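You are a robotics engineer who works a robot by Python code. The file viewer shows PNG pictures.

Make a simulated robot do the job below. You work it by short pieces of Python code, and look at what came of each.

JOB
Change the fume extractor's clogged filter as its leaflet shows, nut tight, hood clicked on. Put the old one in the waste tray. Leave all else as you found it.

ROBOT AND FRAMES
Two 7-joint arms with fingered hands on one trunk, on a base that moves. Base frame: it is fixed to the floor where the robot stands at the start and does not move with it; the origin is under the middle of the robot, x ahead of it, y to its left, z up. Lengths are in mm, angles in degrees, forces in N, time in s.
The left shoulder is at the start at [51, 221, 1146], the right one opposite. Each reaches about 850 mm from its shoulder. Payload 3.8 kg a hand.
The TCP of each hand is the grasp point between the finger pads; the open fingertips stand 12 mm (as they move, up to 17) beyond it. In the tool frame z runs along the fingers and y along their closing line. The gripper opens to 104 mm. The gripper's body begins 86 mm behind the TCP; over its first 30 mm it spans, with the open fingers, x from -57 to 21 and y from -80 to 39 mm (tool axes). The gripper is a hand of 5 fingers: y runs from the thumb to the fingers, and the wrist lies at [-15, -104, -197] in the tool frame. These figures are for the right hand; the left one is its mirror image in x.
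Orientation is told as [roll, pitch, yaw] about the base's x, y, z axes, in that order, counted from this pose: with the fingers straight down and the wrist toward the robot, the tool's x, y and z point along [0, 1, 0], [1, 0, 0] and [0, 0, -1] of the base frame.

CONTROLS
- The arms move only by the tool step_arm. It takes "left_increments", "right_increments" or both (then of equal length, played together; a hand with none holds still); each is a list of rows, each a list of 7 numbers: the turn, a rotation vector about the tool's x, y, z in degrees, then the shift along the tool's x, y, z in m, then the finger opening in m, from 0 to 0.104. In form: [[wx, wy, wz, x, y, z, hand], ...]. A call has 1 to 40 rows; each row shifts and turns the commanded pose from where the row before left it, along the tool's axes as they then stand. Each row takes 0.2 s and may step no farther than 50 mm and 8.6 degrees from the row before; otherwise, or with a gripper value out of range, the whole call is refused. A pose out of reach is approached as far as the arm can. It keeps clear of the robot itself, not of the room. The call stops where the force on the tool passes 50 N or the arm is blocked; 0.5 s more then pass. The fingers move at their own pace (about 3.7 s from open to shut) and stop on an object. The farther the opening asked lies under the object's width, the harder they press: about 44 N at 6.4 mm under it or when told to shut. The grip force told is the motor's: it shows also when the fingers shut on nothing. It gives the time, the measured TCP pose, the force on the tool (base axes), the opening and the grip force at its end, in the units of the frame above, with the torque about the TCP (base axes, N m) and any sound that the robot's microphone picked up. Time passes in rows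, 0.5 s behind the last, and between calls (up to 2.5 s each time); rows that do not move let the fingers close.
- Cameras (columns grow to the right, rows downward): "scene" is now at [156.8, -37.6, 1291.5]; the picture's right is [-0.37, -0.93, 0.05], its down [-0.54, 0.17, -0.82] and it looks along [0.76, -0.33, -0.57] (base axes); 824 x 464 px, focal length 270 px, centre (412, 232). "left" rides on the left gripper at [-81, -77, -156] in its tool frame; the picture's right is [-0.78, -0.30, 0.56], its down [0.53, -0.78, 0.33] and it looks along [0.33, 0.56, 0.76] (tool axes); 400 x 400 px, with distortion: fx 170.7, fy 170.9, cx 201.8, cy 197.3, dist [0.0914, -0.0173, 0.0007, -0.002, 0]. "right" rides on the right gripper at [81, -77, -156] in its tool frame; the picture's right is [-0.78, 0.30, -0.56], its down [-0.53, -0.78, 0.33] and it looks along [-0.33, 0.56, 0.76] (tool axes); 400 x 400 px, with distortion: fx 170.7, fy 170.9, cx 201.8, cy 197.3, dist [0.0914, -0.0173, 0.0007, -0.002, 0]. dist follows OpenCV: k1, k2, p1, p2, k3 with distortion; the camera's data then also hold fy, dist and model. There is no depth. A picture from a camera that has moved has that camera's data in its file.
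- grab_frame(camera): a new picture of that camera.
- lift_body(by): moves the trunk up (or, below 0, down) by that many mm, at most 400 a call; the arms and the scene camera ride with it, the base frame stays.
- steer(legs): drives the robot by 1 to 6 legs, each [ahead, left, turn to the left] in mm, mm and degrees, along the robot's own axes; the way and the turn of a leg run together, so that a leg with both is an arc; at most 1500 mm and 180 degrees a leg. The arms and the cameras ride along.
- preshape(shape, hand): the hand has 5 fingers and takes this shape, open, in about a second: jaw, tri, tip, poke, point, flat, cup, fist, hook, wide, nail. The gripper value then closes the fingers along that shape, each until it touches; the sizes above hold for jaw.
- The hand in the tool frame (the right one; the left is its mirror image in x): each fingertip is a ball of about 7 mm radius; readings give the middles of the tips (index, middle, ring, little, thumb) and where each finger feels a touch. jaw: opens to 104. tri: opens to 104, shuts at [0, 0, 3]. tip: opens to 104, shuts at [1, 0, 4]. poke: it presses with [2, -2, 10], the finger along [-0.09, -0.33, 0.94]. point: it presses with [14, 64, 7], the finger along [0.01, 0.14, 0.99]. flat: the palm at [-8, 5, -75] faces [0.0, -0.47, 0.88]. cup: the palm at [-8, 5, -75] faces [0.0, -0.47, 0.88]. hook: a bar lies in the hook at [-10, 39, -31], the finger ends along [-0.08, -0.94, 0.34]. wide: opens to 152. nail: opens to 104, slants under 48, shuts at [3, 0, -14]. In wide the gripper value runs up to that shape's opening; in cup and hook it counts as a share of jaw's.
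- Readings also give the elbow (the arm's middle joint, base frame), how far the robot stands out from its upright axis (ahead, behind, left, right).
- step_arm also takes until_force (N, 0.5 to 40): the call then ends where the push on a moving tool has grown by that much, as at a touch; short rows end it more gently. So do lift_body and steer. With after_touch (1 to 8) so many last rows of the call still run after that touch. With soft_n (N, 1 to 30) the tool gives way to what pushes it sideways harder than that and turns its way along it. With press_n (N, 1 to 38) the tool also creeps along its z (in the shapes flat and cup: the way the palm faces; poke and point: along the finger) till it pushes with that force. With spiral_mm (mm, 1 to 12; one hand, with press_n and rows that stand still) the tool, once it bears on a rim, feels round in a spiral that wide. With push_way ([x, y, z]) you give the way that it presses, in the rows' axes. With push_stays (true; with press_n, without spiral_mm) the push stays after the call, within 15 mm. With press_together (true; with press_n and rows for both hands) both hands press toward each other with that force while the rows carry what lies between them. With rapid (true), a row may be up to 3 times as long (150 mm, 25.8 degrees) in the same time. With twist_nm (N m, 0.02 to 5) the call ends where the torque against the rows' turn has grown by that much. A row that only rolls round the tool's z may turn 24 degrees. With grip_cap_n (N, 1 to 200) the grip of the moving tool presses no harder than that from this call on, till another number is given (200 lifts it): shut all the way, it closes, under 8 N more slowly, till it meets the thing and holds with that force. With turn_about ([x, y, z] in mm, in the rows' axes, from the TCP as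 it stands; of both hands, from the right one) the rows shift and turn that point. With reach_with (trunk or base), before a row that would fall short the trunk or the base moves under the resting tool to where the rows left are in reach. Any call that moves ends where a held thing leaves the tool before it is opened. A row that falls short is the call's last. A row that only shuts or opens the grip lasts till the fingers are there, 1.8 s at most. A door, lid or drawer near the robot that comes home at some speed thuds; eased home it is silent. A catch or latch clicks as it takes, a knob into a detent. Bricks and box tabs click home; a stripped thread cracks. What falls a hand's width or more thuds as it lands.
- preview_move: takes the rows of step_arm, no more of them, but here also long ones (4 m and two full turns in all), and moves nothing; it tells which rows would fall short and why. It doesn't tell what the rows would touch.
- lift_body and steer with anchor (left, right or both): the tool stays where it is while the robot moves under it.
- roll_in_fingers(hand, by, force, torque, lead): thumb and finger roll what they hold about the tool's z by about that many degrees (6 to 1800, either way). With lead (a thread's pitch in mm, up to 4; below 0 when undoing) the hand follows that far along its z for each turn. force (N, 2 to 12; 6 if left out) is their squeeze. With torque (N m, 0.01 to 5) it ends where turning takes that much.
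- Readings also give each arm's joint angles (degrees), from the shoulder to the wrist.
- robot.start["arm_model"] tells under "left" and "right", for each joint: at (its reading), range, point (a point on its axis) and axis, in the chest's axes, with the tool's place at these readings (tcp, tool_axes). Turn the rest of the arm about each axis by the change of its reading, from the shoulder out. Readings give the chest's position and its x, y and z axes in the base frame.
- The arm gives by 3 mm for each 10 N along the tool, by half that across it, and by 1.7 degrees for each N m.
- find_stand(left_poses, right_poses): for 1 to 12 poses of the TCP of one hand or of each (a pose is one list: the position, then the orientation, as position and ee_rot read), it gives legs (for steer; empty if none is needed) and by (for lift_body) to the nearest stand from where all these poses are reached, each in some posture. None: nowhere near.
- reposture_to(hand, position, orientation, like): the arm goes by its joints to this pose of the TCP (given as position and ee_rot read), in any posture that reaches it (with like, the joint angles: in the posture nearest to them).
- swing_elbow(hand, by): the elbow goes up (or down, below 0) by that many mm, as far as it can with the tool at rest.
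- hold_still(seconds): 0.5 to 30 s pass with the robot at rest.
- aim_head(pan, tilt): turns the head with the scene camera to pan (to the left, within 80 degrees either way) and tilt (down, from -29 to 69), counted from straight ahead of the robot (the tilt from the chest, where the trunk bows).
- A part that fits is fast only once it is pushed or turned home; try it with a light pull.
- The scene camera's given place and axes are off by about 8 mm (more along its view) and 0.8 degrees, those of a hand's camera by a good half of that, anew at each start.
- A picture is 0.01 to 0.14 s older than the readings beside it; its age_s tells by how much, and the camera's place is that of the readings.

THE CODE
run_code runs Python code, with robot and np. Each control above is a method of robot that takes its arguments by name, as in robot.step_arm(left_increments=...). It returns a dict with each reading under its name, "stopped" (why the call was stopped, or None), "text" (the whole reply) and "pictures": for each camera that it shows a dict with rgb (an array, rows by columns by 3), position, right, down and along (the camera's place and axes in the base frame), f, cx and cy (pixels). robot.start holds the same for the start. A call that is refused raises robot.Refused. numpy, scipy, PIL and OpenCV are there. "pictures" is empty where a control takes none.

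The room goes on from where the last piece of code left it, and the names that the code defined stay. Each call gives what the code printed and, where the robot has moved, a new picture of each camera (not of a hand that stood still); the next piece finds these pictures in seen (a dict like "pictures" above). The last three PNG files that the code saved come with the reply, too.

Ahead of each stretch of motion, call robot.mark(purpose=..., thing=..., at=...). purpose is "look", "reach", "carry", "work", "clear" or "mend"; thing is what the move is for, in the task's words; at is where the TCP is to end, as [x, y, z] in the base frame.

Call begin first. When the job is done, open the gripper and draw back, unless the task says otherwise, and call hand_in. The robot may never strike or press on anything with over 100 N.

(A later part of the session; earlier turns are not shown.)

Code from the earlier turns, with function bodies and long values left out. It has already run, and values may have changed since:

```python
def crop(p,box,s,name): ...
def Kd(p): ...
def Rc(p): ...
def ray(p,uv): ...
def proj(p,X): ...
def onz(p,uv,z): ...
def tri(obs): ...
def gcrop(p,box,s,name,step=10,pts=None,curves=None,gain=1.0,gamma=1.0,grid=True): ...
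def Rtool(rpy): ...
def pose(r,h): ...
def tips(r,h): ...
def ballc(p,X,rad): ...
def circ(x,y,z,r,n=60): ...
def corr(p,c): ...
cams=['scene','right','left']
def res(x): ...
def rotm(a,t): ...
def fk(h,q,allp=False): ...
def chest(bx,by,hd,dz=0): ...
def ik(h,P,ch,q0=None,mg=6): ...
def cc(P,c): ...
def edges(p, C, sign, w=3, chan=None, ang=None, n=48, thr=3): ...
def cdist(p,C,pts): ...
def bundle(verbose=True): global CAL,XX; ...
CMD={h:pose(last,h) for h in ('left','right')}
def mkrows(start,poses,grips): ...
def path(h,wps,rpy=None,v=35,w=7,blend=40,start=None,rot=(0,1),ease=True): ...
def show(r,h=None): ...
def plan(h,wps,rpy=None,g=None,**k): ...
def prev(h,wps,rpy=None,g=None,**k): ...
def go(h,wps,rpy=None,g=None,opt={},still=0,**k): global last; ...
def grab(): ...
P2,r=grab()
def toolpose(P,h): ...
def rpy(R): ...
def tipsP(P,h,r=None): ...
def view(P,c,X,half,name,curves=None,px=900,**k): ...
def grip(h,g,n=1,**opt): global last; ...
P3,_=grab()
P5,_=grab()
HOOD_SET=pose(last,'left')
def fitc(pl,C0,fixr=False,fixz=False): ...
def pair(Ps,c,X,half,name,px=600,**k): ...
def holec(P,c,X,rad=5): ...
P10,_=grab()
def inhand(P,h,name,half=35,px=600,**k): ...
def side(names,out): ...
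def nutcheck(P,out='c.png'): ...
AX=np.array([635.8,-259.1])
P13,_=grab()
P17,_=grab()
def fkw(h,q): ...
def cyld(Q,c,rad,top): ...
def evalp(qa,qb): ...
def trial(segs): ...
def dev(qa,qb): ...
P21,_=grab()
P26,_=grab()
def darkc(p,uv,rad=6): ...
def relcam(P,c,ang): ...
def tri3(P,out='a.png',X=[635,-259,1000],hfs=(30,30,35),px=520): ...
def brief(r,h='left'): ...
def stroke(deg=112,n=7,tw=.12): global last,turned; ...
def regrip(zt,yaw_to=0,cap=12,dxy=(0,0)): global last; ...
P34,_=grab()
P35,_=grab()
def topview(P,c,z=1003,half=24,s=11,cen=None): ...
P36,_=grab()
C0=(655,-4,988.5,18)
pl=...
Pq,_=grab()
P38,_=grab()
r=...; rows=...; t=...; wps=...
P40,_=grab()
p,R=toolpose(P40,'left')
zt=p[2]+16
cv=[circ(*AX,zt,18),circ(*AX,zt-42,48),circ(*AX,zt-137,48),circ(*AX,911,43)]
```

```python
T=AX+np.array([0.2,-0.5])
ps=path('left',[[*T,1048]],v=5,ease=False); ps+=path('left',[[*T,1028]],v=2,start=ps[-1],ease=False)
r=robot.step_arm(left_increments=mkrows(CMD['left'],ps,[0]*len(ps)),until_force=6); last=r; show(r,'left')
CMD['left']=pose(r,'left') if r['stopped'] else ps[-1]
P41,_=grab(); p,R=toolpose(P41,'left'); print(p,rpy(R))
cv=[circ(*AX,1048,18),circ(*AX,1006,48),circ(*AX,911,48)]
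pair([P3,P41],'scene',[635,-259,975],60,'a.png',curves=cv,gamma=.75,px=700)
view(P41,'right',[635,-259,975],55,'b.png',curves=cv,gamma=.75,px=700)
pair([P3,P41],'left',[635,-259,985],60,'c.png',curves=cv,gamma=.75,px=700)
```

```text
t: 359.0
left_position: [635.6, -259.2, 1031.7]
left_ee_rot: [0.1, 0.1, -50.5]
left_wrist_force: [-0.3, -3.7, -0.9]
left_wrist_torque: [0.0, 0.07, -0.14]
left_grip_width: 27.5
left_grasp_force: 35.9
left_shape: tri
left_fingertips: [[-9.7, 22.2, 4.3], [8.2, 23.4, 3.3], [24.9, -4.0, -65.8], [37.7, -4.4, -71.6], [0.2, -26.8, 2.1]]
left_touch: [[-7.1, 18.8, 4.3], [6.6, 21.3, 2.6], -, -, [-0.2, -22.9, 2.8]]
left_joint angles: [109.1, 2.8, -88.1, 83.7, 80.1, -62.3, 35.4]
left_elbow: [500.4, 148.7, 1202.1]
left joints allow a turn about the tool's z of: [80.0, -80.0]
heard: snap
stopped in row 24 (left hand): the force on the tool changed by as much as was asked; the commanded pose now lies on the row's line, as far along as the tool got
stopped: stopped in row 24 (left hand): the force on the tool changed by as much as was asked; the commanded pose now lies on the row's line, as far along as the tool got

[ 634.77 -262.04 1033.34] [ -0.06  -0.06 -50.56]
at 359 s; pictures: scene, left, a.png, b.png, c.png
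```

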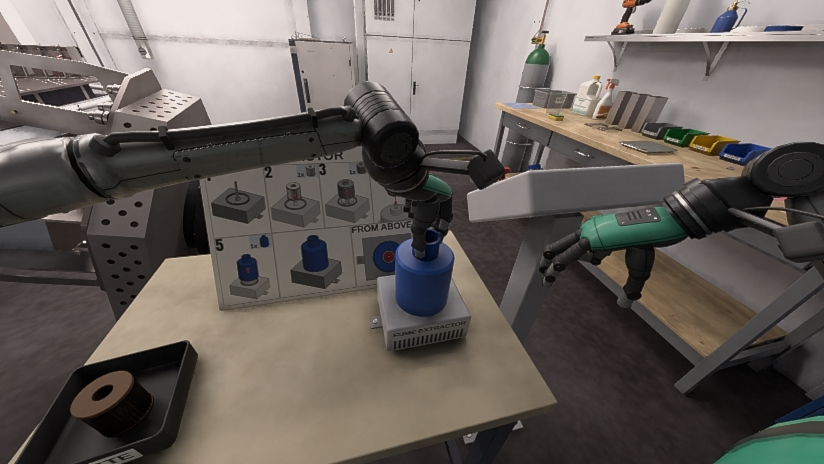

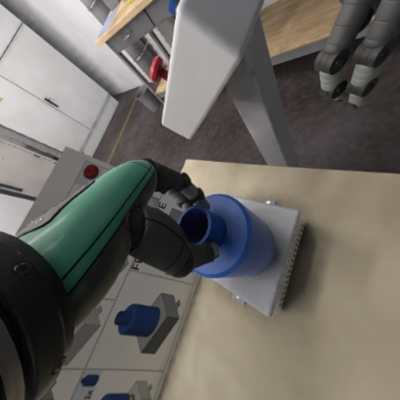

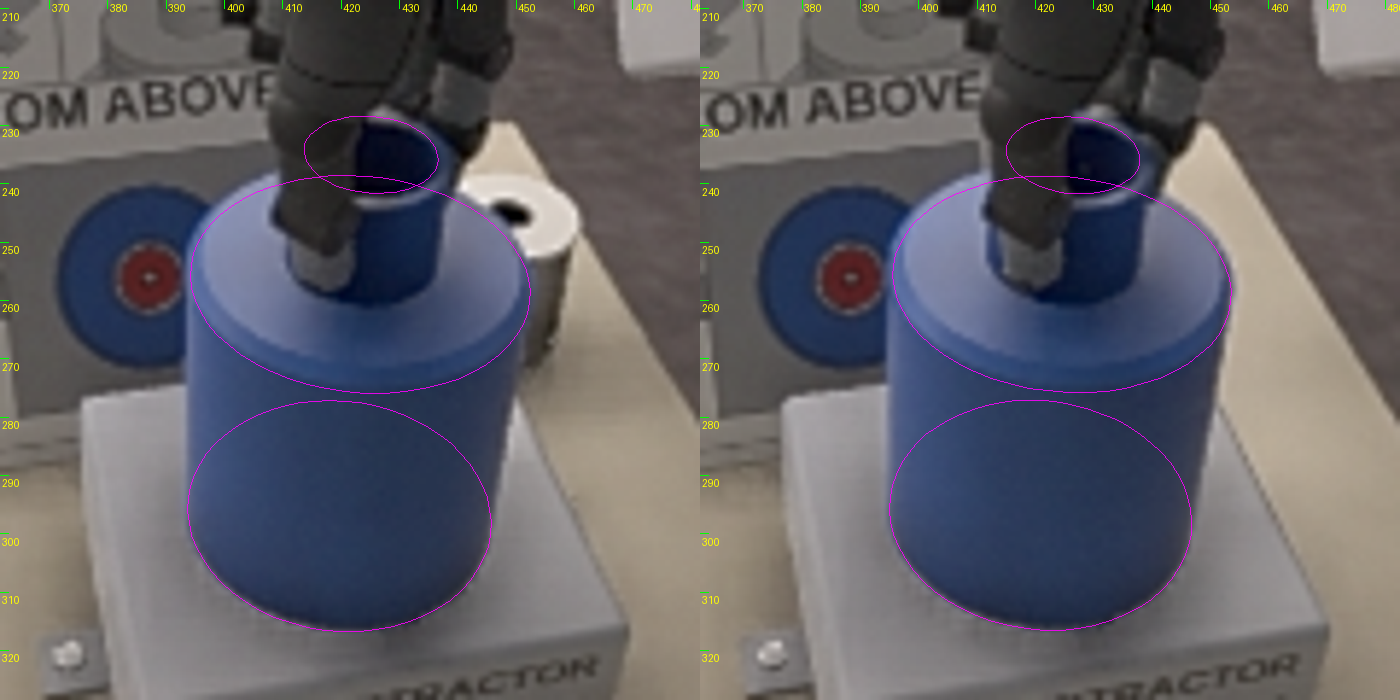

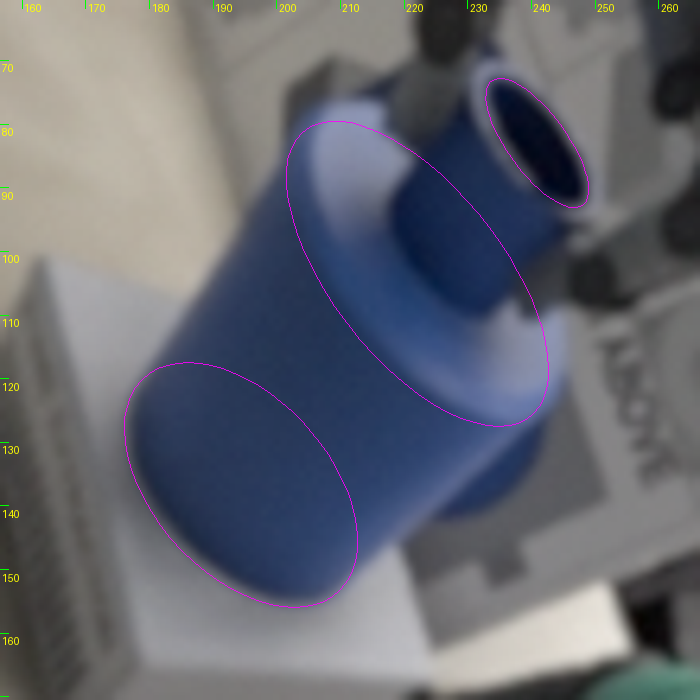

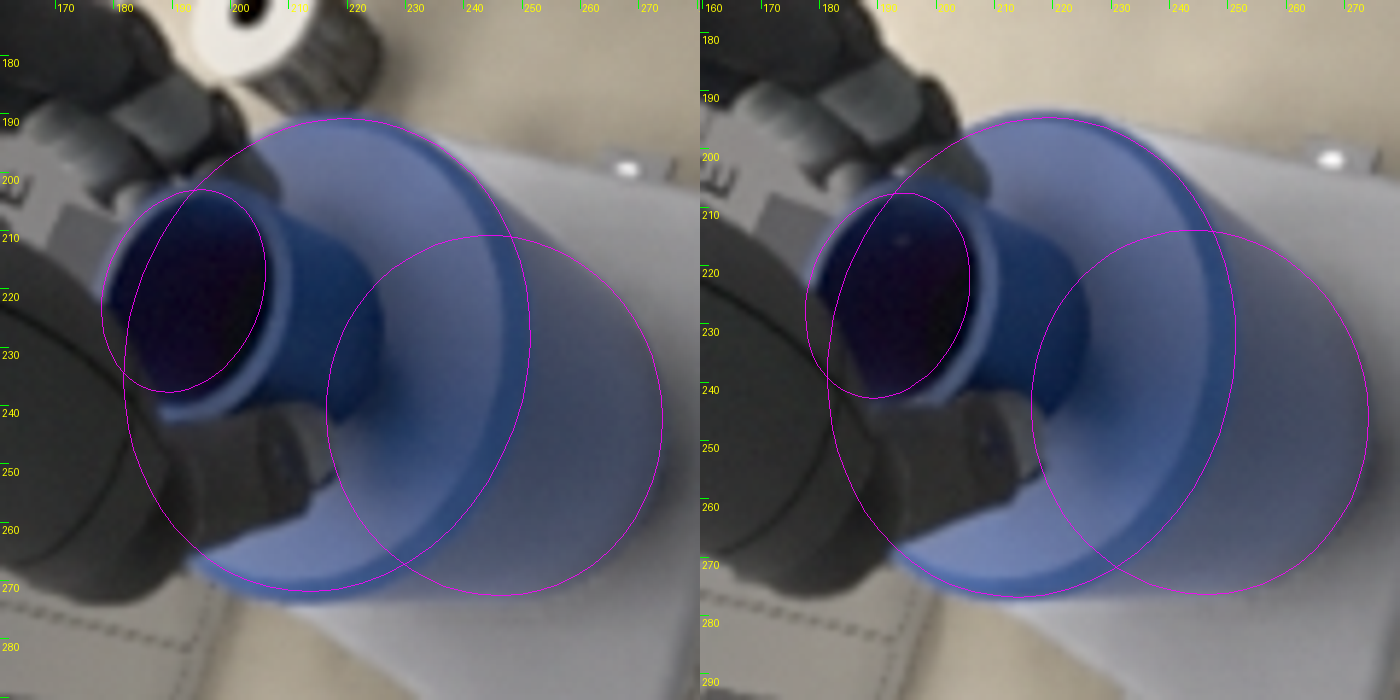

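```python
robot.mark(purpose="work",thing="hood",at=[635,-260,1032])
r=robot.step_arm(left_increments=[[0,0,0,0,0,0,0]]*5,press_n=12); last=r; brief(r); print(r.get('left_mean force'))
r=robot.step_arm(left_increments=[[0,0,0,0,0,0,0]]*7,press_n=3.5,push_way=[0,0,-1]); last=r; brief(r); print(r.get('left_mean force')); show(r,'left')
P42,_=grab(); print(toolpose(P42,'left')[0])
pair([P41,P42],'scene',[635,-259,975],60,'a.png',curves=cv,gamma=.75,px=700)
```

```text
t 360.2 [634.7, -260.2, 1031.3] [0.1, -0.3, -50.5] F [0.5, -3.5, 10.8] T [0.11, 0.06, -0.21] w 27.6 g 36.1 [[-7.3, 19.6, 4.3], [7.4, 22.0, 3.9], None, None, [-0.8, -23.0, 3.1]] None None
[-0.2, -3.22, 8.3]
   t 362.2 [636.6, -258.7, 1040.9] [0.1, -0.1, -50.0] F [-0.1, 0.2, -1.3] T [-0.02, 0.01, 0.0] w 27.5 g 36.4 [[-6.0, 18.1, 3.5], [6.7, 20.6, 3.0], None, None, [-0.6, -22.7, 3.7]] pop None
[0.17, -0.91, -0.91]
t: 362.2
left_position: [636.6, -258.7, 1040.9]
left_ee_rot: [0.1, -0.1, -50.0]
left_wrist_force: [-0.1, 0.2, -1.3]
left_mean force: [0.17, -0.91, -0.91]
left_wrist_torque: [-0.02, 0.01, 0.0]
left_grip_width: 27.5
left_grasp_force: 36.4
left_shape: tri
left_fingertips: [[-8.8, 20.6, 4.1], [7.2, 23.9, 3.0], [24.9, -4.0, -65.8], [37.7, -4.4, -71.6], [0.2, -26.8, 2.1]]
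left_touch: [[-6.0, 18.1, 3.5], [6.7, 20.6, 3.0], -, -, [-0.6, -22.7, 3.7]]
left_joint angles: [109.5, 2.8, -87.0, 83.3, 80.4, -63.4, 35.1]
left_elbow: [503.1, 150.8, 1206.3]
left joints allow a turn about the tool's z of: [80.0, -80.0]
heard: pop
stopped: None

[ 636.68 -258.96 1041.37]
at 362 s; pictures: scene, left, a.png
```

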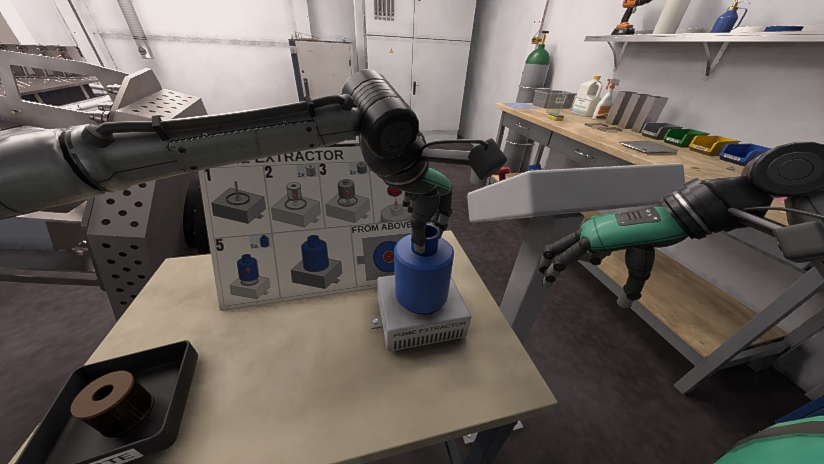

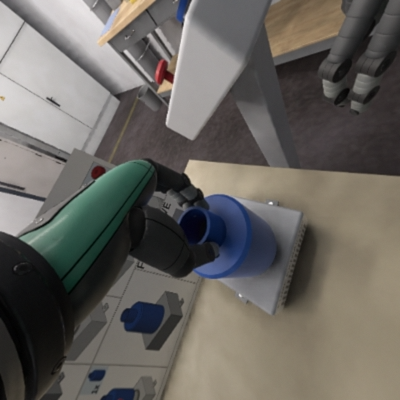

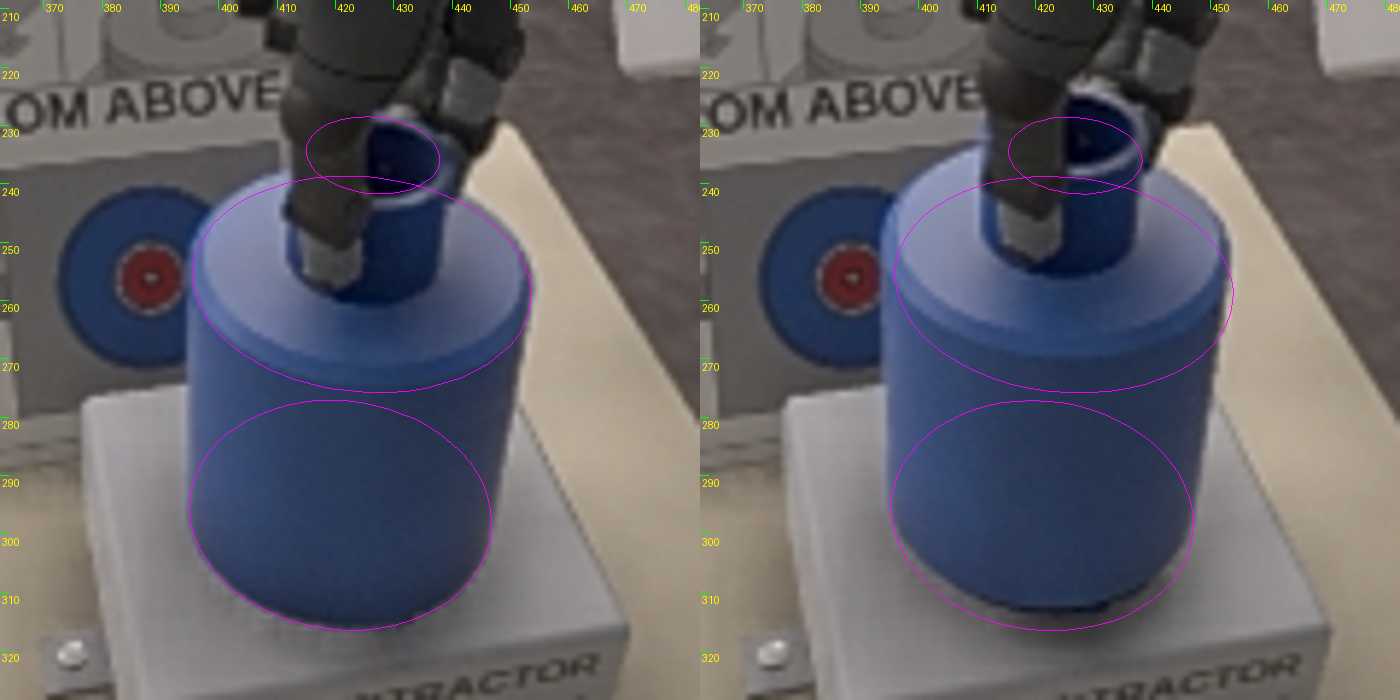

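```python
robot.mark(purpose="mend",thing="hood",at=[635,-261,1031])
CMD['left']=(np.array([636.6,-258.8,1041.1]),Rtool([0.05,-.1,-50]))
T=np.array([635.5,-261.3])
r=go('left',[[*T,1058]],[0.5,-.2,-50],v=6,ease=False)
P43,_=grab(); p,R=toolpose(P43,'left'); print(p,rpy(R)); zt=p[2]+15.5
cv2=[circ(*AX,zt,18),circ(*AX,zt-42,48),circ(*AX,zt-137,48),circ(*AX,911,43)]
for c,n,hf in zip(cams,'abc',(60,55,65)): view(P43,c,[635,-259,985],hf,n+'.png',curves=cv2,gamma=.75,step=10,px=800)
```

```text
t: 363.2
left_position: [634.4, -260.9, 1058.8]
left_ee_rot: [0.1, -0.1, -50.0]
left_wrist_force: [-1.1, -0.2, -0.9]
left_wrist_torque: [0.02, 0.02, 0.01]
left_grip_width: 27.1
left_grasp_force: 36.2
left_shape: tri
left_fingertips: [[-8.8, 20.6, 4.1], [8.6, 24.9, 3.0], [24.9, -4.0, -65.8], [37.7, -4.4, -71.6], [1.6, -26.2, 3.4]]
left_touch: [[-6.9, 15.7, 4.0], [7.0, 20.7, 2.9], -, -, [0.4, -22.0, 2.9]]
left_joint angles: [110.6, 2.1, -85.5, 82.1, 81.6, -65.0, 34.3]
left_elbow: [497.8, 147.4, 1212.6]
left joints allow a turn about the tool's z of: [70.0, -70.0]
stopped: None

[ 633.33 -262.09 1058.98] [ -0.15  -0.11 -50.15]
Traceback (most recent call last):
  File "code64", line 8, in <module>
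    for c,n,hf in zip(cams,'abc',(60,55,65)): view(P43,c,[635,-259,985],hf,n+'.png',curves=cv2,gamma=.75,step=10,px=800)
                                              ~~~~^^^^^^^^^^^^^^^^^^^^^^^^^^^^^^^^^^^^^^^^^^^^^^^^^^^^^^^^^^^^^^^^^^^^^^
  File "code13", line 20, in view
    p=cc(P,c); u,v=proj(p,X)[0]; u,v=int(u),int(v)
                   ~~~~^^^^^
  File "code2", line 18, in proj
    return cv2.projectPoints(Y,np.zeros(3),np.zeros(3),K,d)[0][:,0]
           ^^^^^^^^^^^^^^^^^
AttributeError: 'list' object has no attribute 'projectPoints'
at 363 s; pictures: scene, left
```

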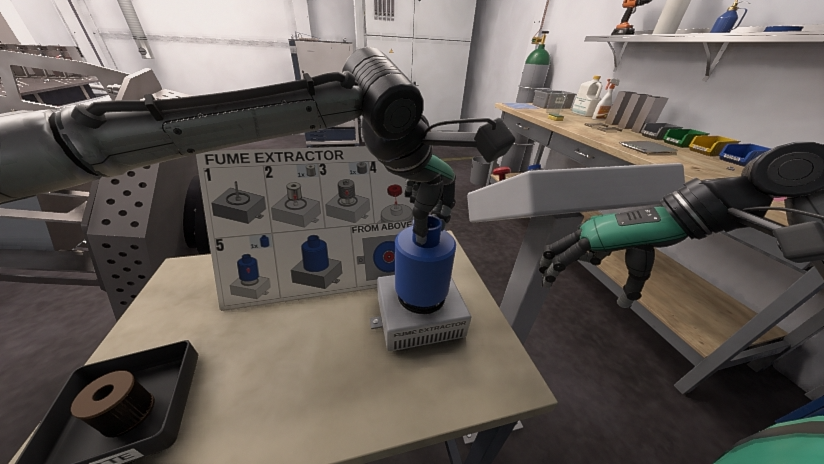

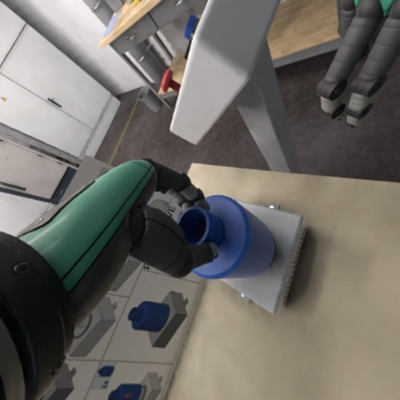

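```python
cvh=cv2
import cv2
for c,n,hf in zip(cams,'abc',(60,55,65)): view(P43,c,[635,-259,985],hf,n+'.png',curves=cvh,gamma=.75,step=10,px=800)
def rim(P,z):
    out=[]
    for c,a in [('scene',(80,225)),('right',(145,290)),('left',(125,235))]:
        p=cc(P,c); C0=(*AX,z,47.5); e=edges(p,C0,-1,w=4,chan=[-1,0,1],ang=a,thr=2)
        out.append((p,e)); print('  ',c,len(e),fitc([(p,e)],C0,fixz=True,fixr=True)[0][:2])
    print(fitc(out,C0,fixr=True))
rim(P41,911); rim(P43,938); rim(P40,987)
```

```text
scene 48 [ 636.37 -258.91]
   right 48 [ 639.55 -257.1 ]
   left 48 [ 634.3  -259.51]
(array([ 633.68, -258.63,  914.98,   47.5 ]), np.float64(0.5295435961178843))
   scene 48 [ 634.89 -256.73]
   right 48 [ 634.98 -258.01]
   left 48 [ 632.82 -258.12]
(array([ 632.9 , -257.75,  939.17,   47.5 ]), np.float64(0.5302652423636598))
   scene 48 [ 635.51 -258.05]
   right 48 [ 634.89 -258.99]
   left 48 [ 634.14 -257.78]
(array([ 634.33, -258.21,  987.42,   47.5 ]), np.float64(0.48394336091204615))
at 363 s; pictures: a.png, b.png, c.png
```

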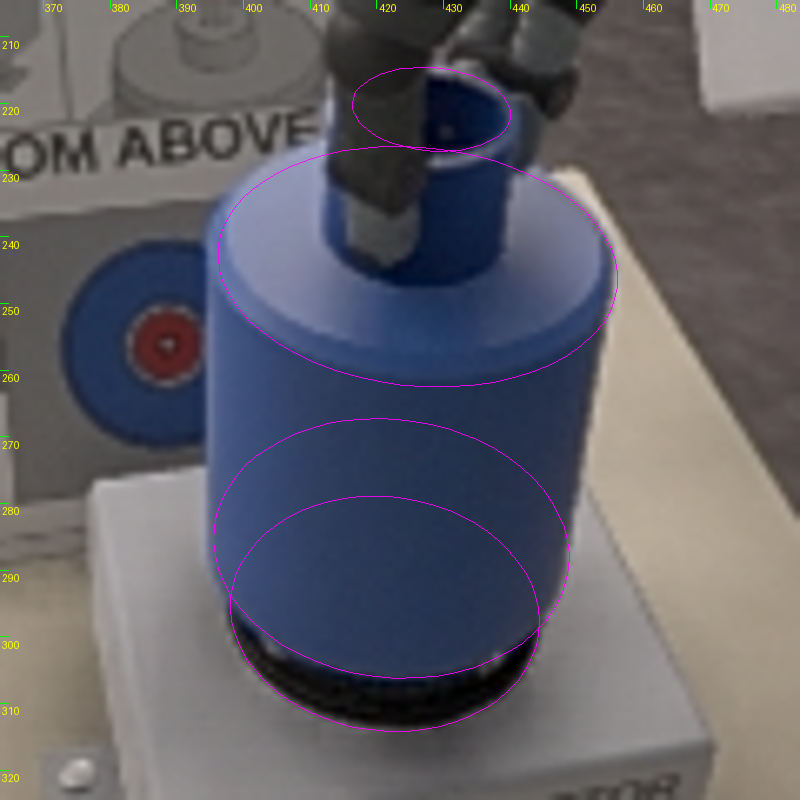

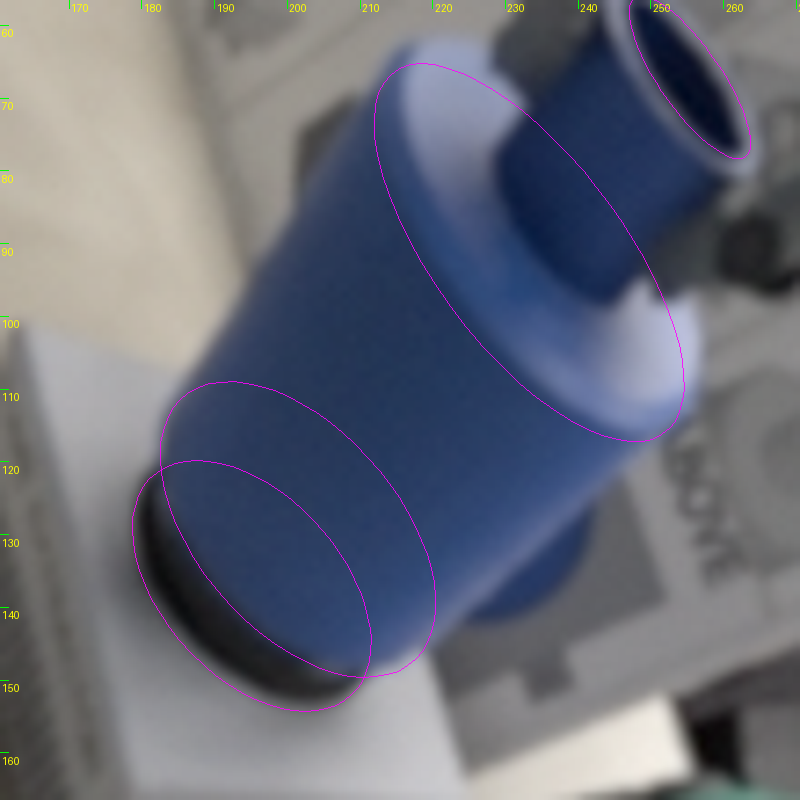

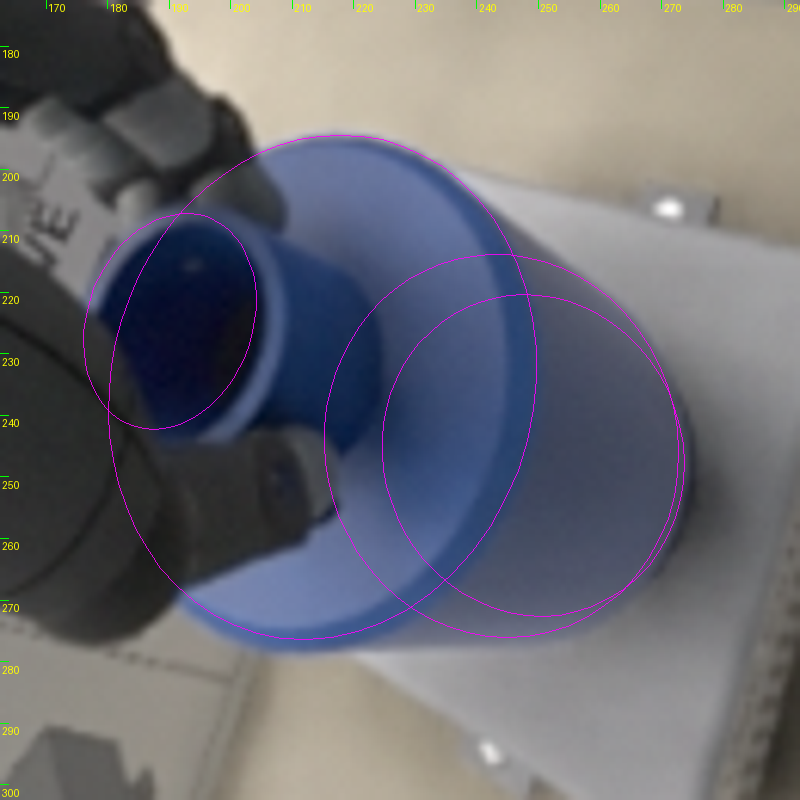

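```python
robot.mark(purpose="work",thing="hood",at=[635,-262,1031])
T=T+np.array([0.3,-0.7])
ps=path('left',[[*T,1046]],v=4,ease=False); ps+=path('left',[[*T,1026]],v=2,start=ps[-1],ease=False)
r=robot.step_arm(left_increments=mkrows(CMD['left'],ps,[0]*len(ps)),until_force=11); last=r; show(r,'left')
CMD['left']=pose(r,'left') if r['stopped'] else ps[-1]
P44,_=grab(); print(toolpose(P44,'left')[0]); rim(P44,911)
pair([P3,P44],'scene',[635,-259,975],60,'a.png',curves=cv,gamma=.75,px=700)
```

```text
t: 367.0
left_position: [634.9, -261.7, 1031.3]
left_ee_rot: [0.4, -0.1, -50.0]
left_wrist_force: [-2.7, 0.8, 1.4]
left_wrist_torque: [-0.02, 0.0, 0.05]
left_grip_width: 27.7
left_grasp_force: 36.0
left_shape: tri
left_fingertips: [[-8.4, 20.8, 4.1], [10.1, 23.1, 2.2], [24.9, -4.0, -65.8], [37.7, -4.4, -71.6], [-1.7, -26.3, 2.9]]
left_touch: [[-6.9, 17.1, 3.4], [9.4, 19.9, 3.1], -, -, [-0.9, -23.0, 2.6]]
left_joint angles: [108.4, 2.0, -87.3, 83.2, 78.7, -63.5, 35.8]
left_elbow: [501.6, 143.6, 1200.9]
left joints allow a turn about the tool's z of: [80.0, -70.0]
heard: snap
stopped in row 15 (left hand): the force on the tool changed by as much as was asked; the commanded pose now lies on the row's line, as far along as the tool got
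stopped: stopped in row 15 (left hand): the force on the tool changed by as much as was asked; the commanded pose now lies on the row's line, as far along as the tool got

[ 634.44 -263.15 1033.88]
   scene 48 [ 636.5  -259.01]
   right 48 [ 638.29 -256.81]
   left 48 [ 634.68 -258.96]
(array([ 634.08, -258.45,  914.57,   47.5 ]), np.float64(0.33915204753284006))
at 367 s; pictures: scene, left, a.png
```

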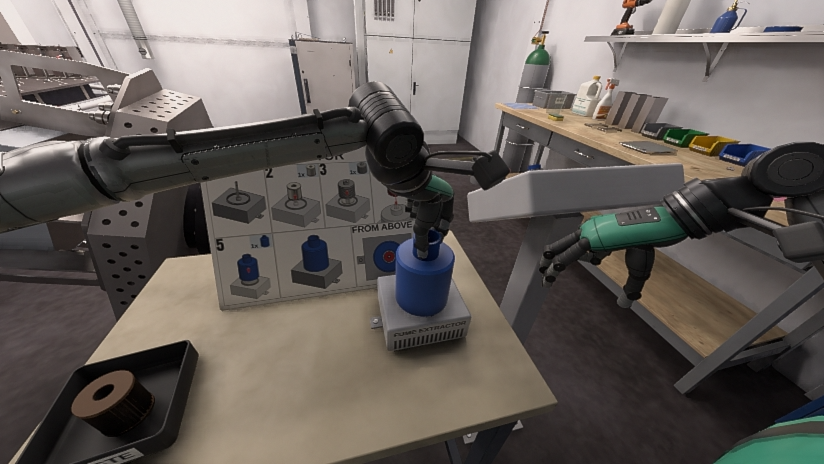

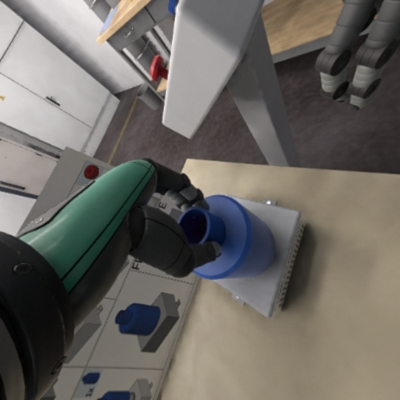

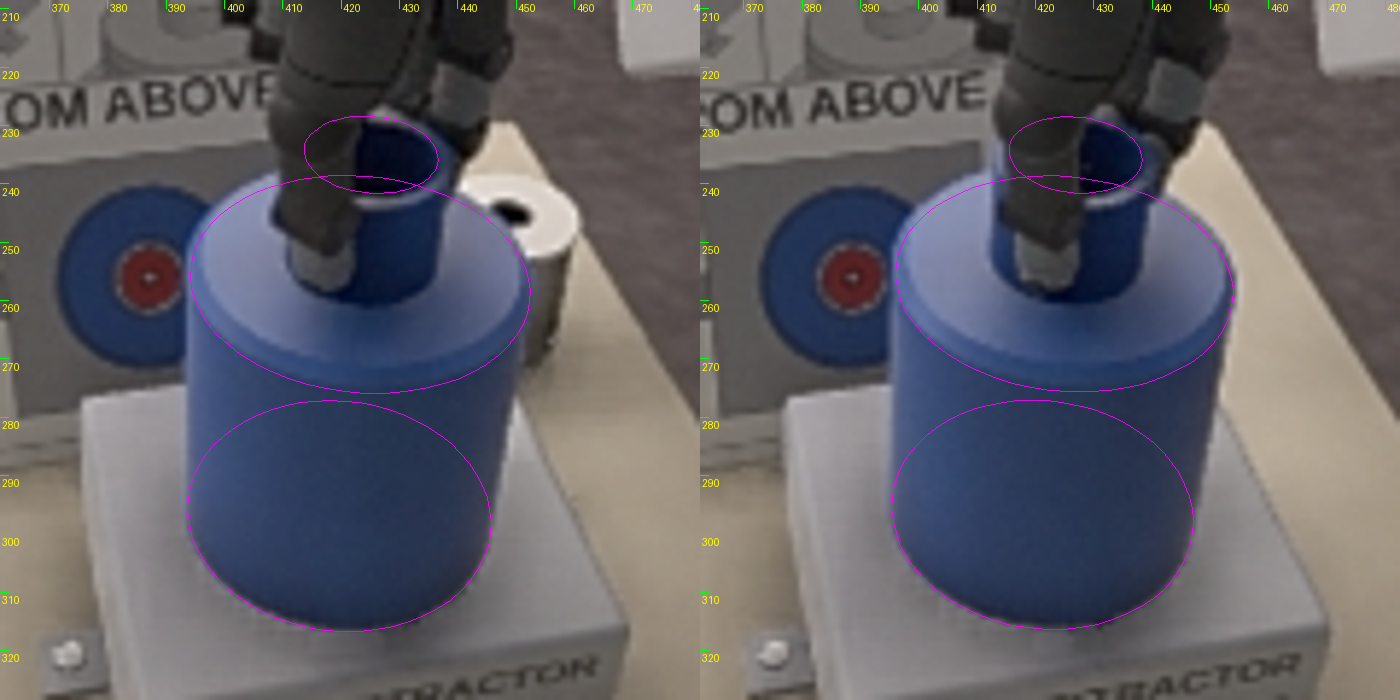

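```python
r=robot.step_arm(left_increments=[[0,0,0,0,0,-0.00025,0]]*5+[[0,0,0,0,0,0,0]]*3); last=r; show(r,'left')
```

```text
t: 368.9
left_position: [634.7, -261.9, 1031.4]
left_ee_rot: [0.5, 0.1, -49.8]
left_wrist_force: [-3.6, 0.7, -0.3]
left_mean force: [-3.09, 0.81, -0.74]
left_wrist_torque: [-0.02, -0.03, 0.2]
left_grip_width: 27.5
left_grasp_force: 36.2
left_shape: tri
left_fingertips: [[-8.4, 20.8, 4.1], [9.0, 22.8, 2.9], [24.9, -4.0, -65.8], [37.7, -4.4, -71.6], [-0.6, -26.3, 3.4]]
left_touch: [[-6.3, 17.0, 3.7], [9.3, 20.4, 2.5], -, -, [-0.5, -23.2, 2.5]]
left_joint angles: [108.4, 1.9, -87.3, 83.1, 78.7, -63.6, 36.0]
left_elbow: [501.6, 143.6, 1200.9]
left joints allow a turn about the tool's z of: [80.0, -70.0]
stopped: None
at 369 s; pictures: scene
```

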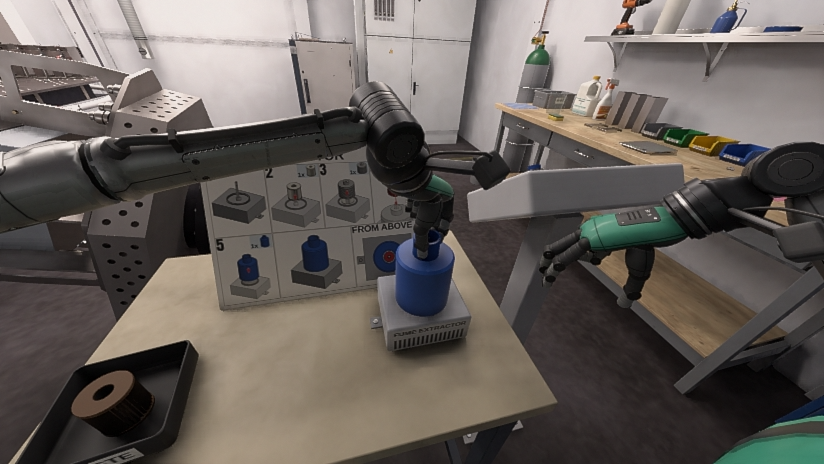

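```python
r=robot.step_arm(left_increments=[[0,0,0,0,0,-0.00025,0]]*4+[[0,0,0,0,0,0,0]]*2); last=r; brief(r); print(r.get('left_mean force'))
if not r.get('heard') and r['left_mean force'][2]<-1.7:
    robot.mark(purpose="clear",thing="hood",at=[590,-120,1130])
    r=grip('left',72,1)
    if not r.get('heard'):
        CMD['left']=pose(r,'left'); p=CMD['left'][0]
        r=go('left',[p+[0,0,85],[590,-120,1130]],[0,0,-40],g=80,v=24,blend=35,rot=(.35,1))
P45,_=grab()
pair([P2,P45],'scene',[635,-259,975],60,'a.png',curves=cv,gamma=.75,px=700)
```

```text
t 370.2 [634.7, -261.8, 1031.5] [0.5, 0.1, -49.7] F [-1.7, -1.3, -2.5] T [-0.02, 0.0, 0.25] w 27.5 g 36.3 [[-5.9, 17.3, 4.0], [7.6, 19.7, 3.0], None, None, [0.2, -22.7, 2.3]] None None
[-2.46, -0.44, -2.98]
t: 372.1
left_position: [634.6, -263.0, 1032.6]
left_ee_rot: [0.5, 0.0, -50.1]
left_wrist_force: [-0.4, 0.5, 0.7]
left_mean force: [-0.76, -0.18, -0.79]
left_wrist_torque: [-0.01, 0.02, 0.0]
left_grip_width: 69.6
left_grasp_force: 0.1
left_shape: tri
left_fingertips: [[-7.6, 42.7, 4.2], [8.8, 43.1, 3.7], [25.6, -6.5, -56.0], [35.6, -8.3, -62.0], [-0.2, -43.9, 2.9]]
left_joint angles: [108.4, 1.9, -87.1, 82.9, 78.8, -63.6, 35.5]
left_elbow: [500.9, 142.9, 1200.1]
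left joints allow a turn about the tool's z of: [80.0, -70.0]
stopped: None

t: 374.9
left_position: [589.3, -120.3, 1131.4]
left_ee_rot: [-0.4, 0.0, -40.2]
left_wrist_force: [-0.4, -0.3, -1.3]
left_wrist_torque: [-0.03, 0.01, -0.04]
left_grip_width: 77.6
left_grasp_force: 0.0
left_shape: tri
left_fingertips: [[-8.7, 46.9, 3.9], [8.9, 48.4, 4.0], [24.4, -6.9, -54.9], [35.6, -8.3, -62.0], [-0.3, -47.8, 3.5]]
left_joint angles: [116.5, 27.5, -77.5, 108.9, 86.7, -77.2, 45.6]
left_elbow: [470.1, 274.6, 1235.2]
left joints allow a turn about the tool's z of: [130.0, -130.0]
stopped: None
at 375 s; pictures: scene, left, a.png
```

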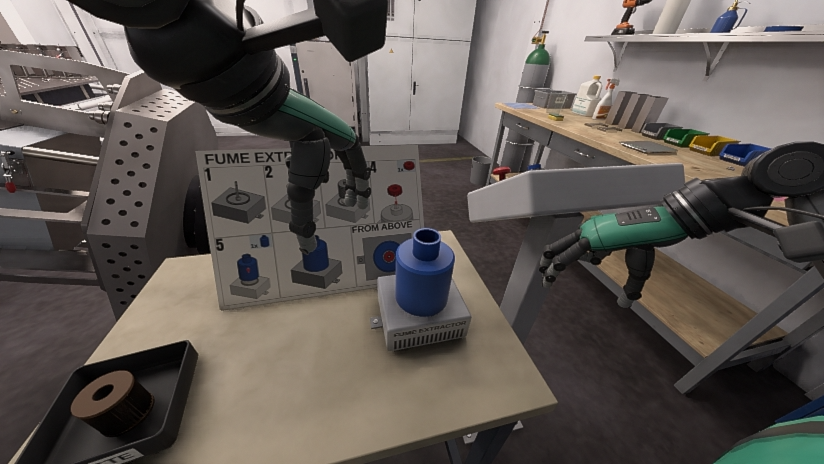

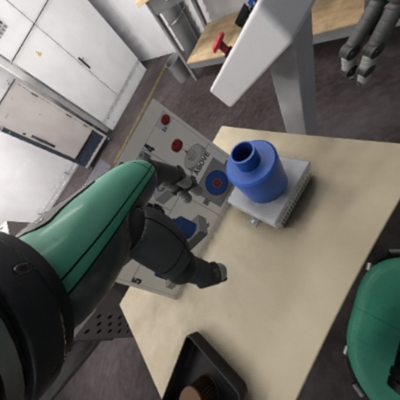

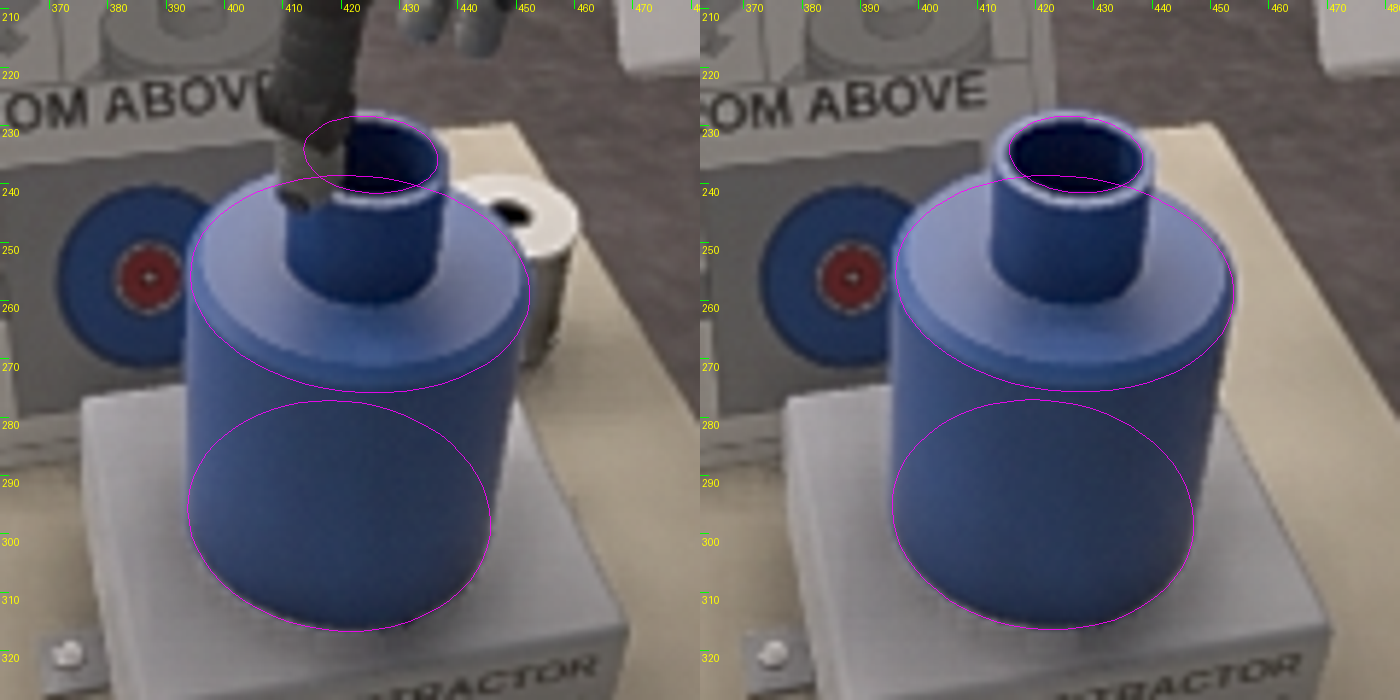

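Request:
hand_in()

```text
Handed in.
```

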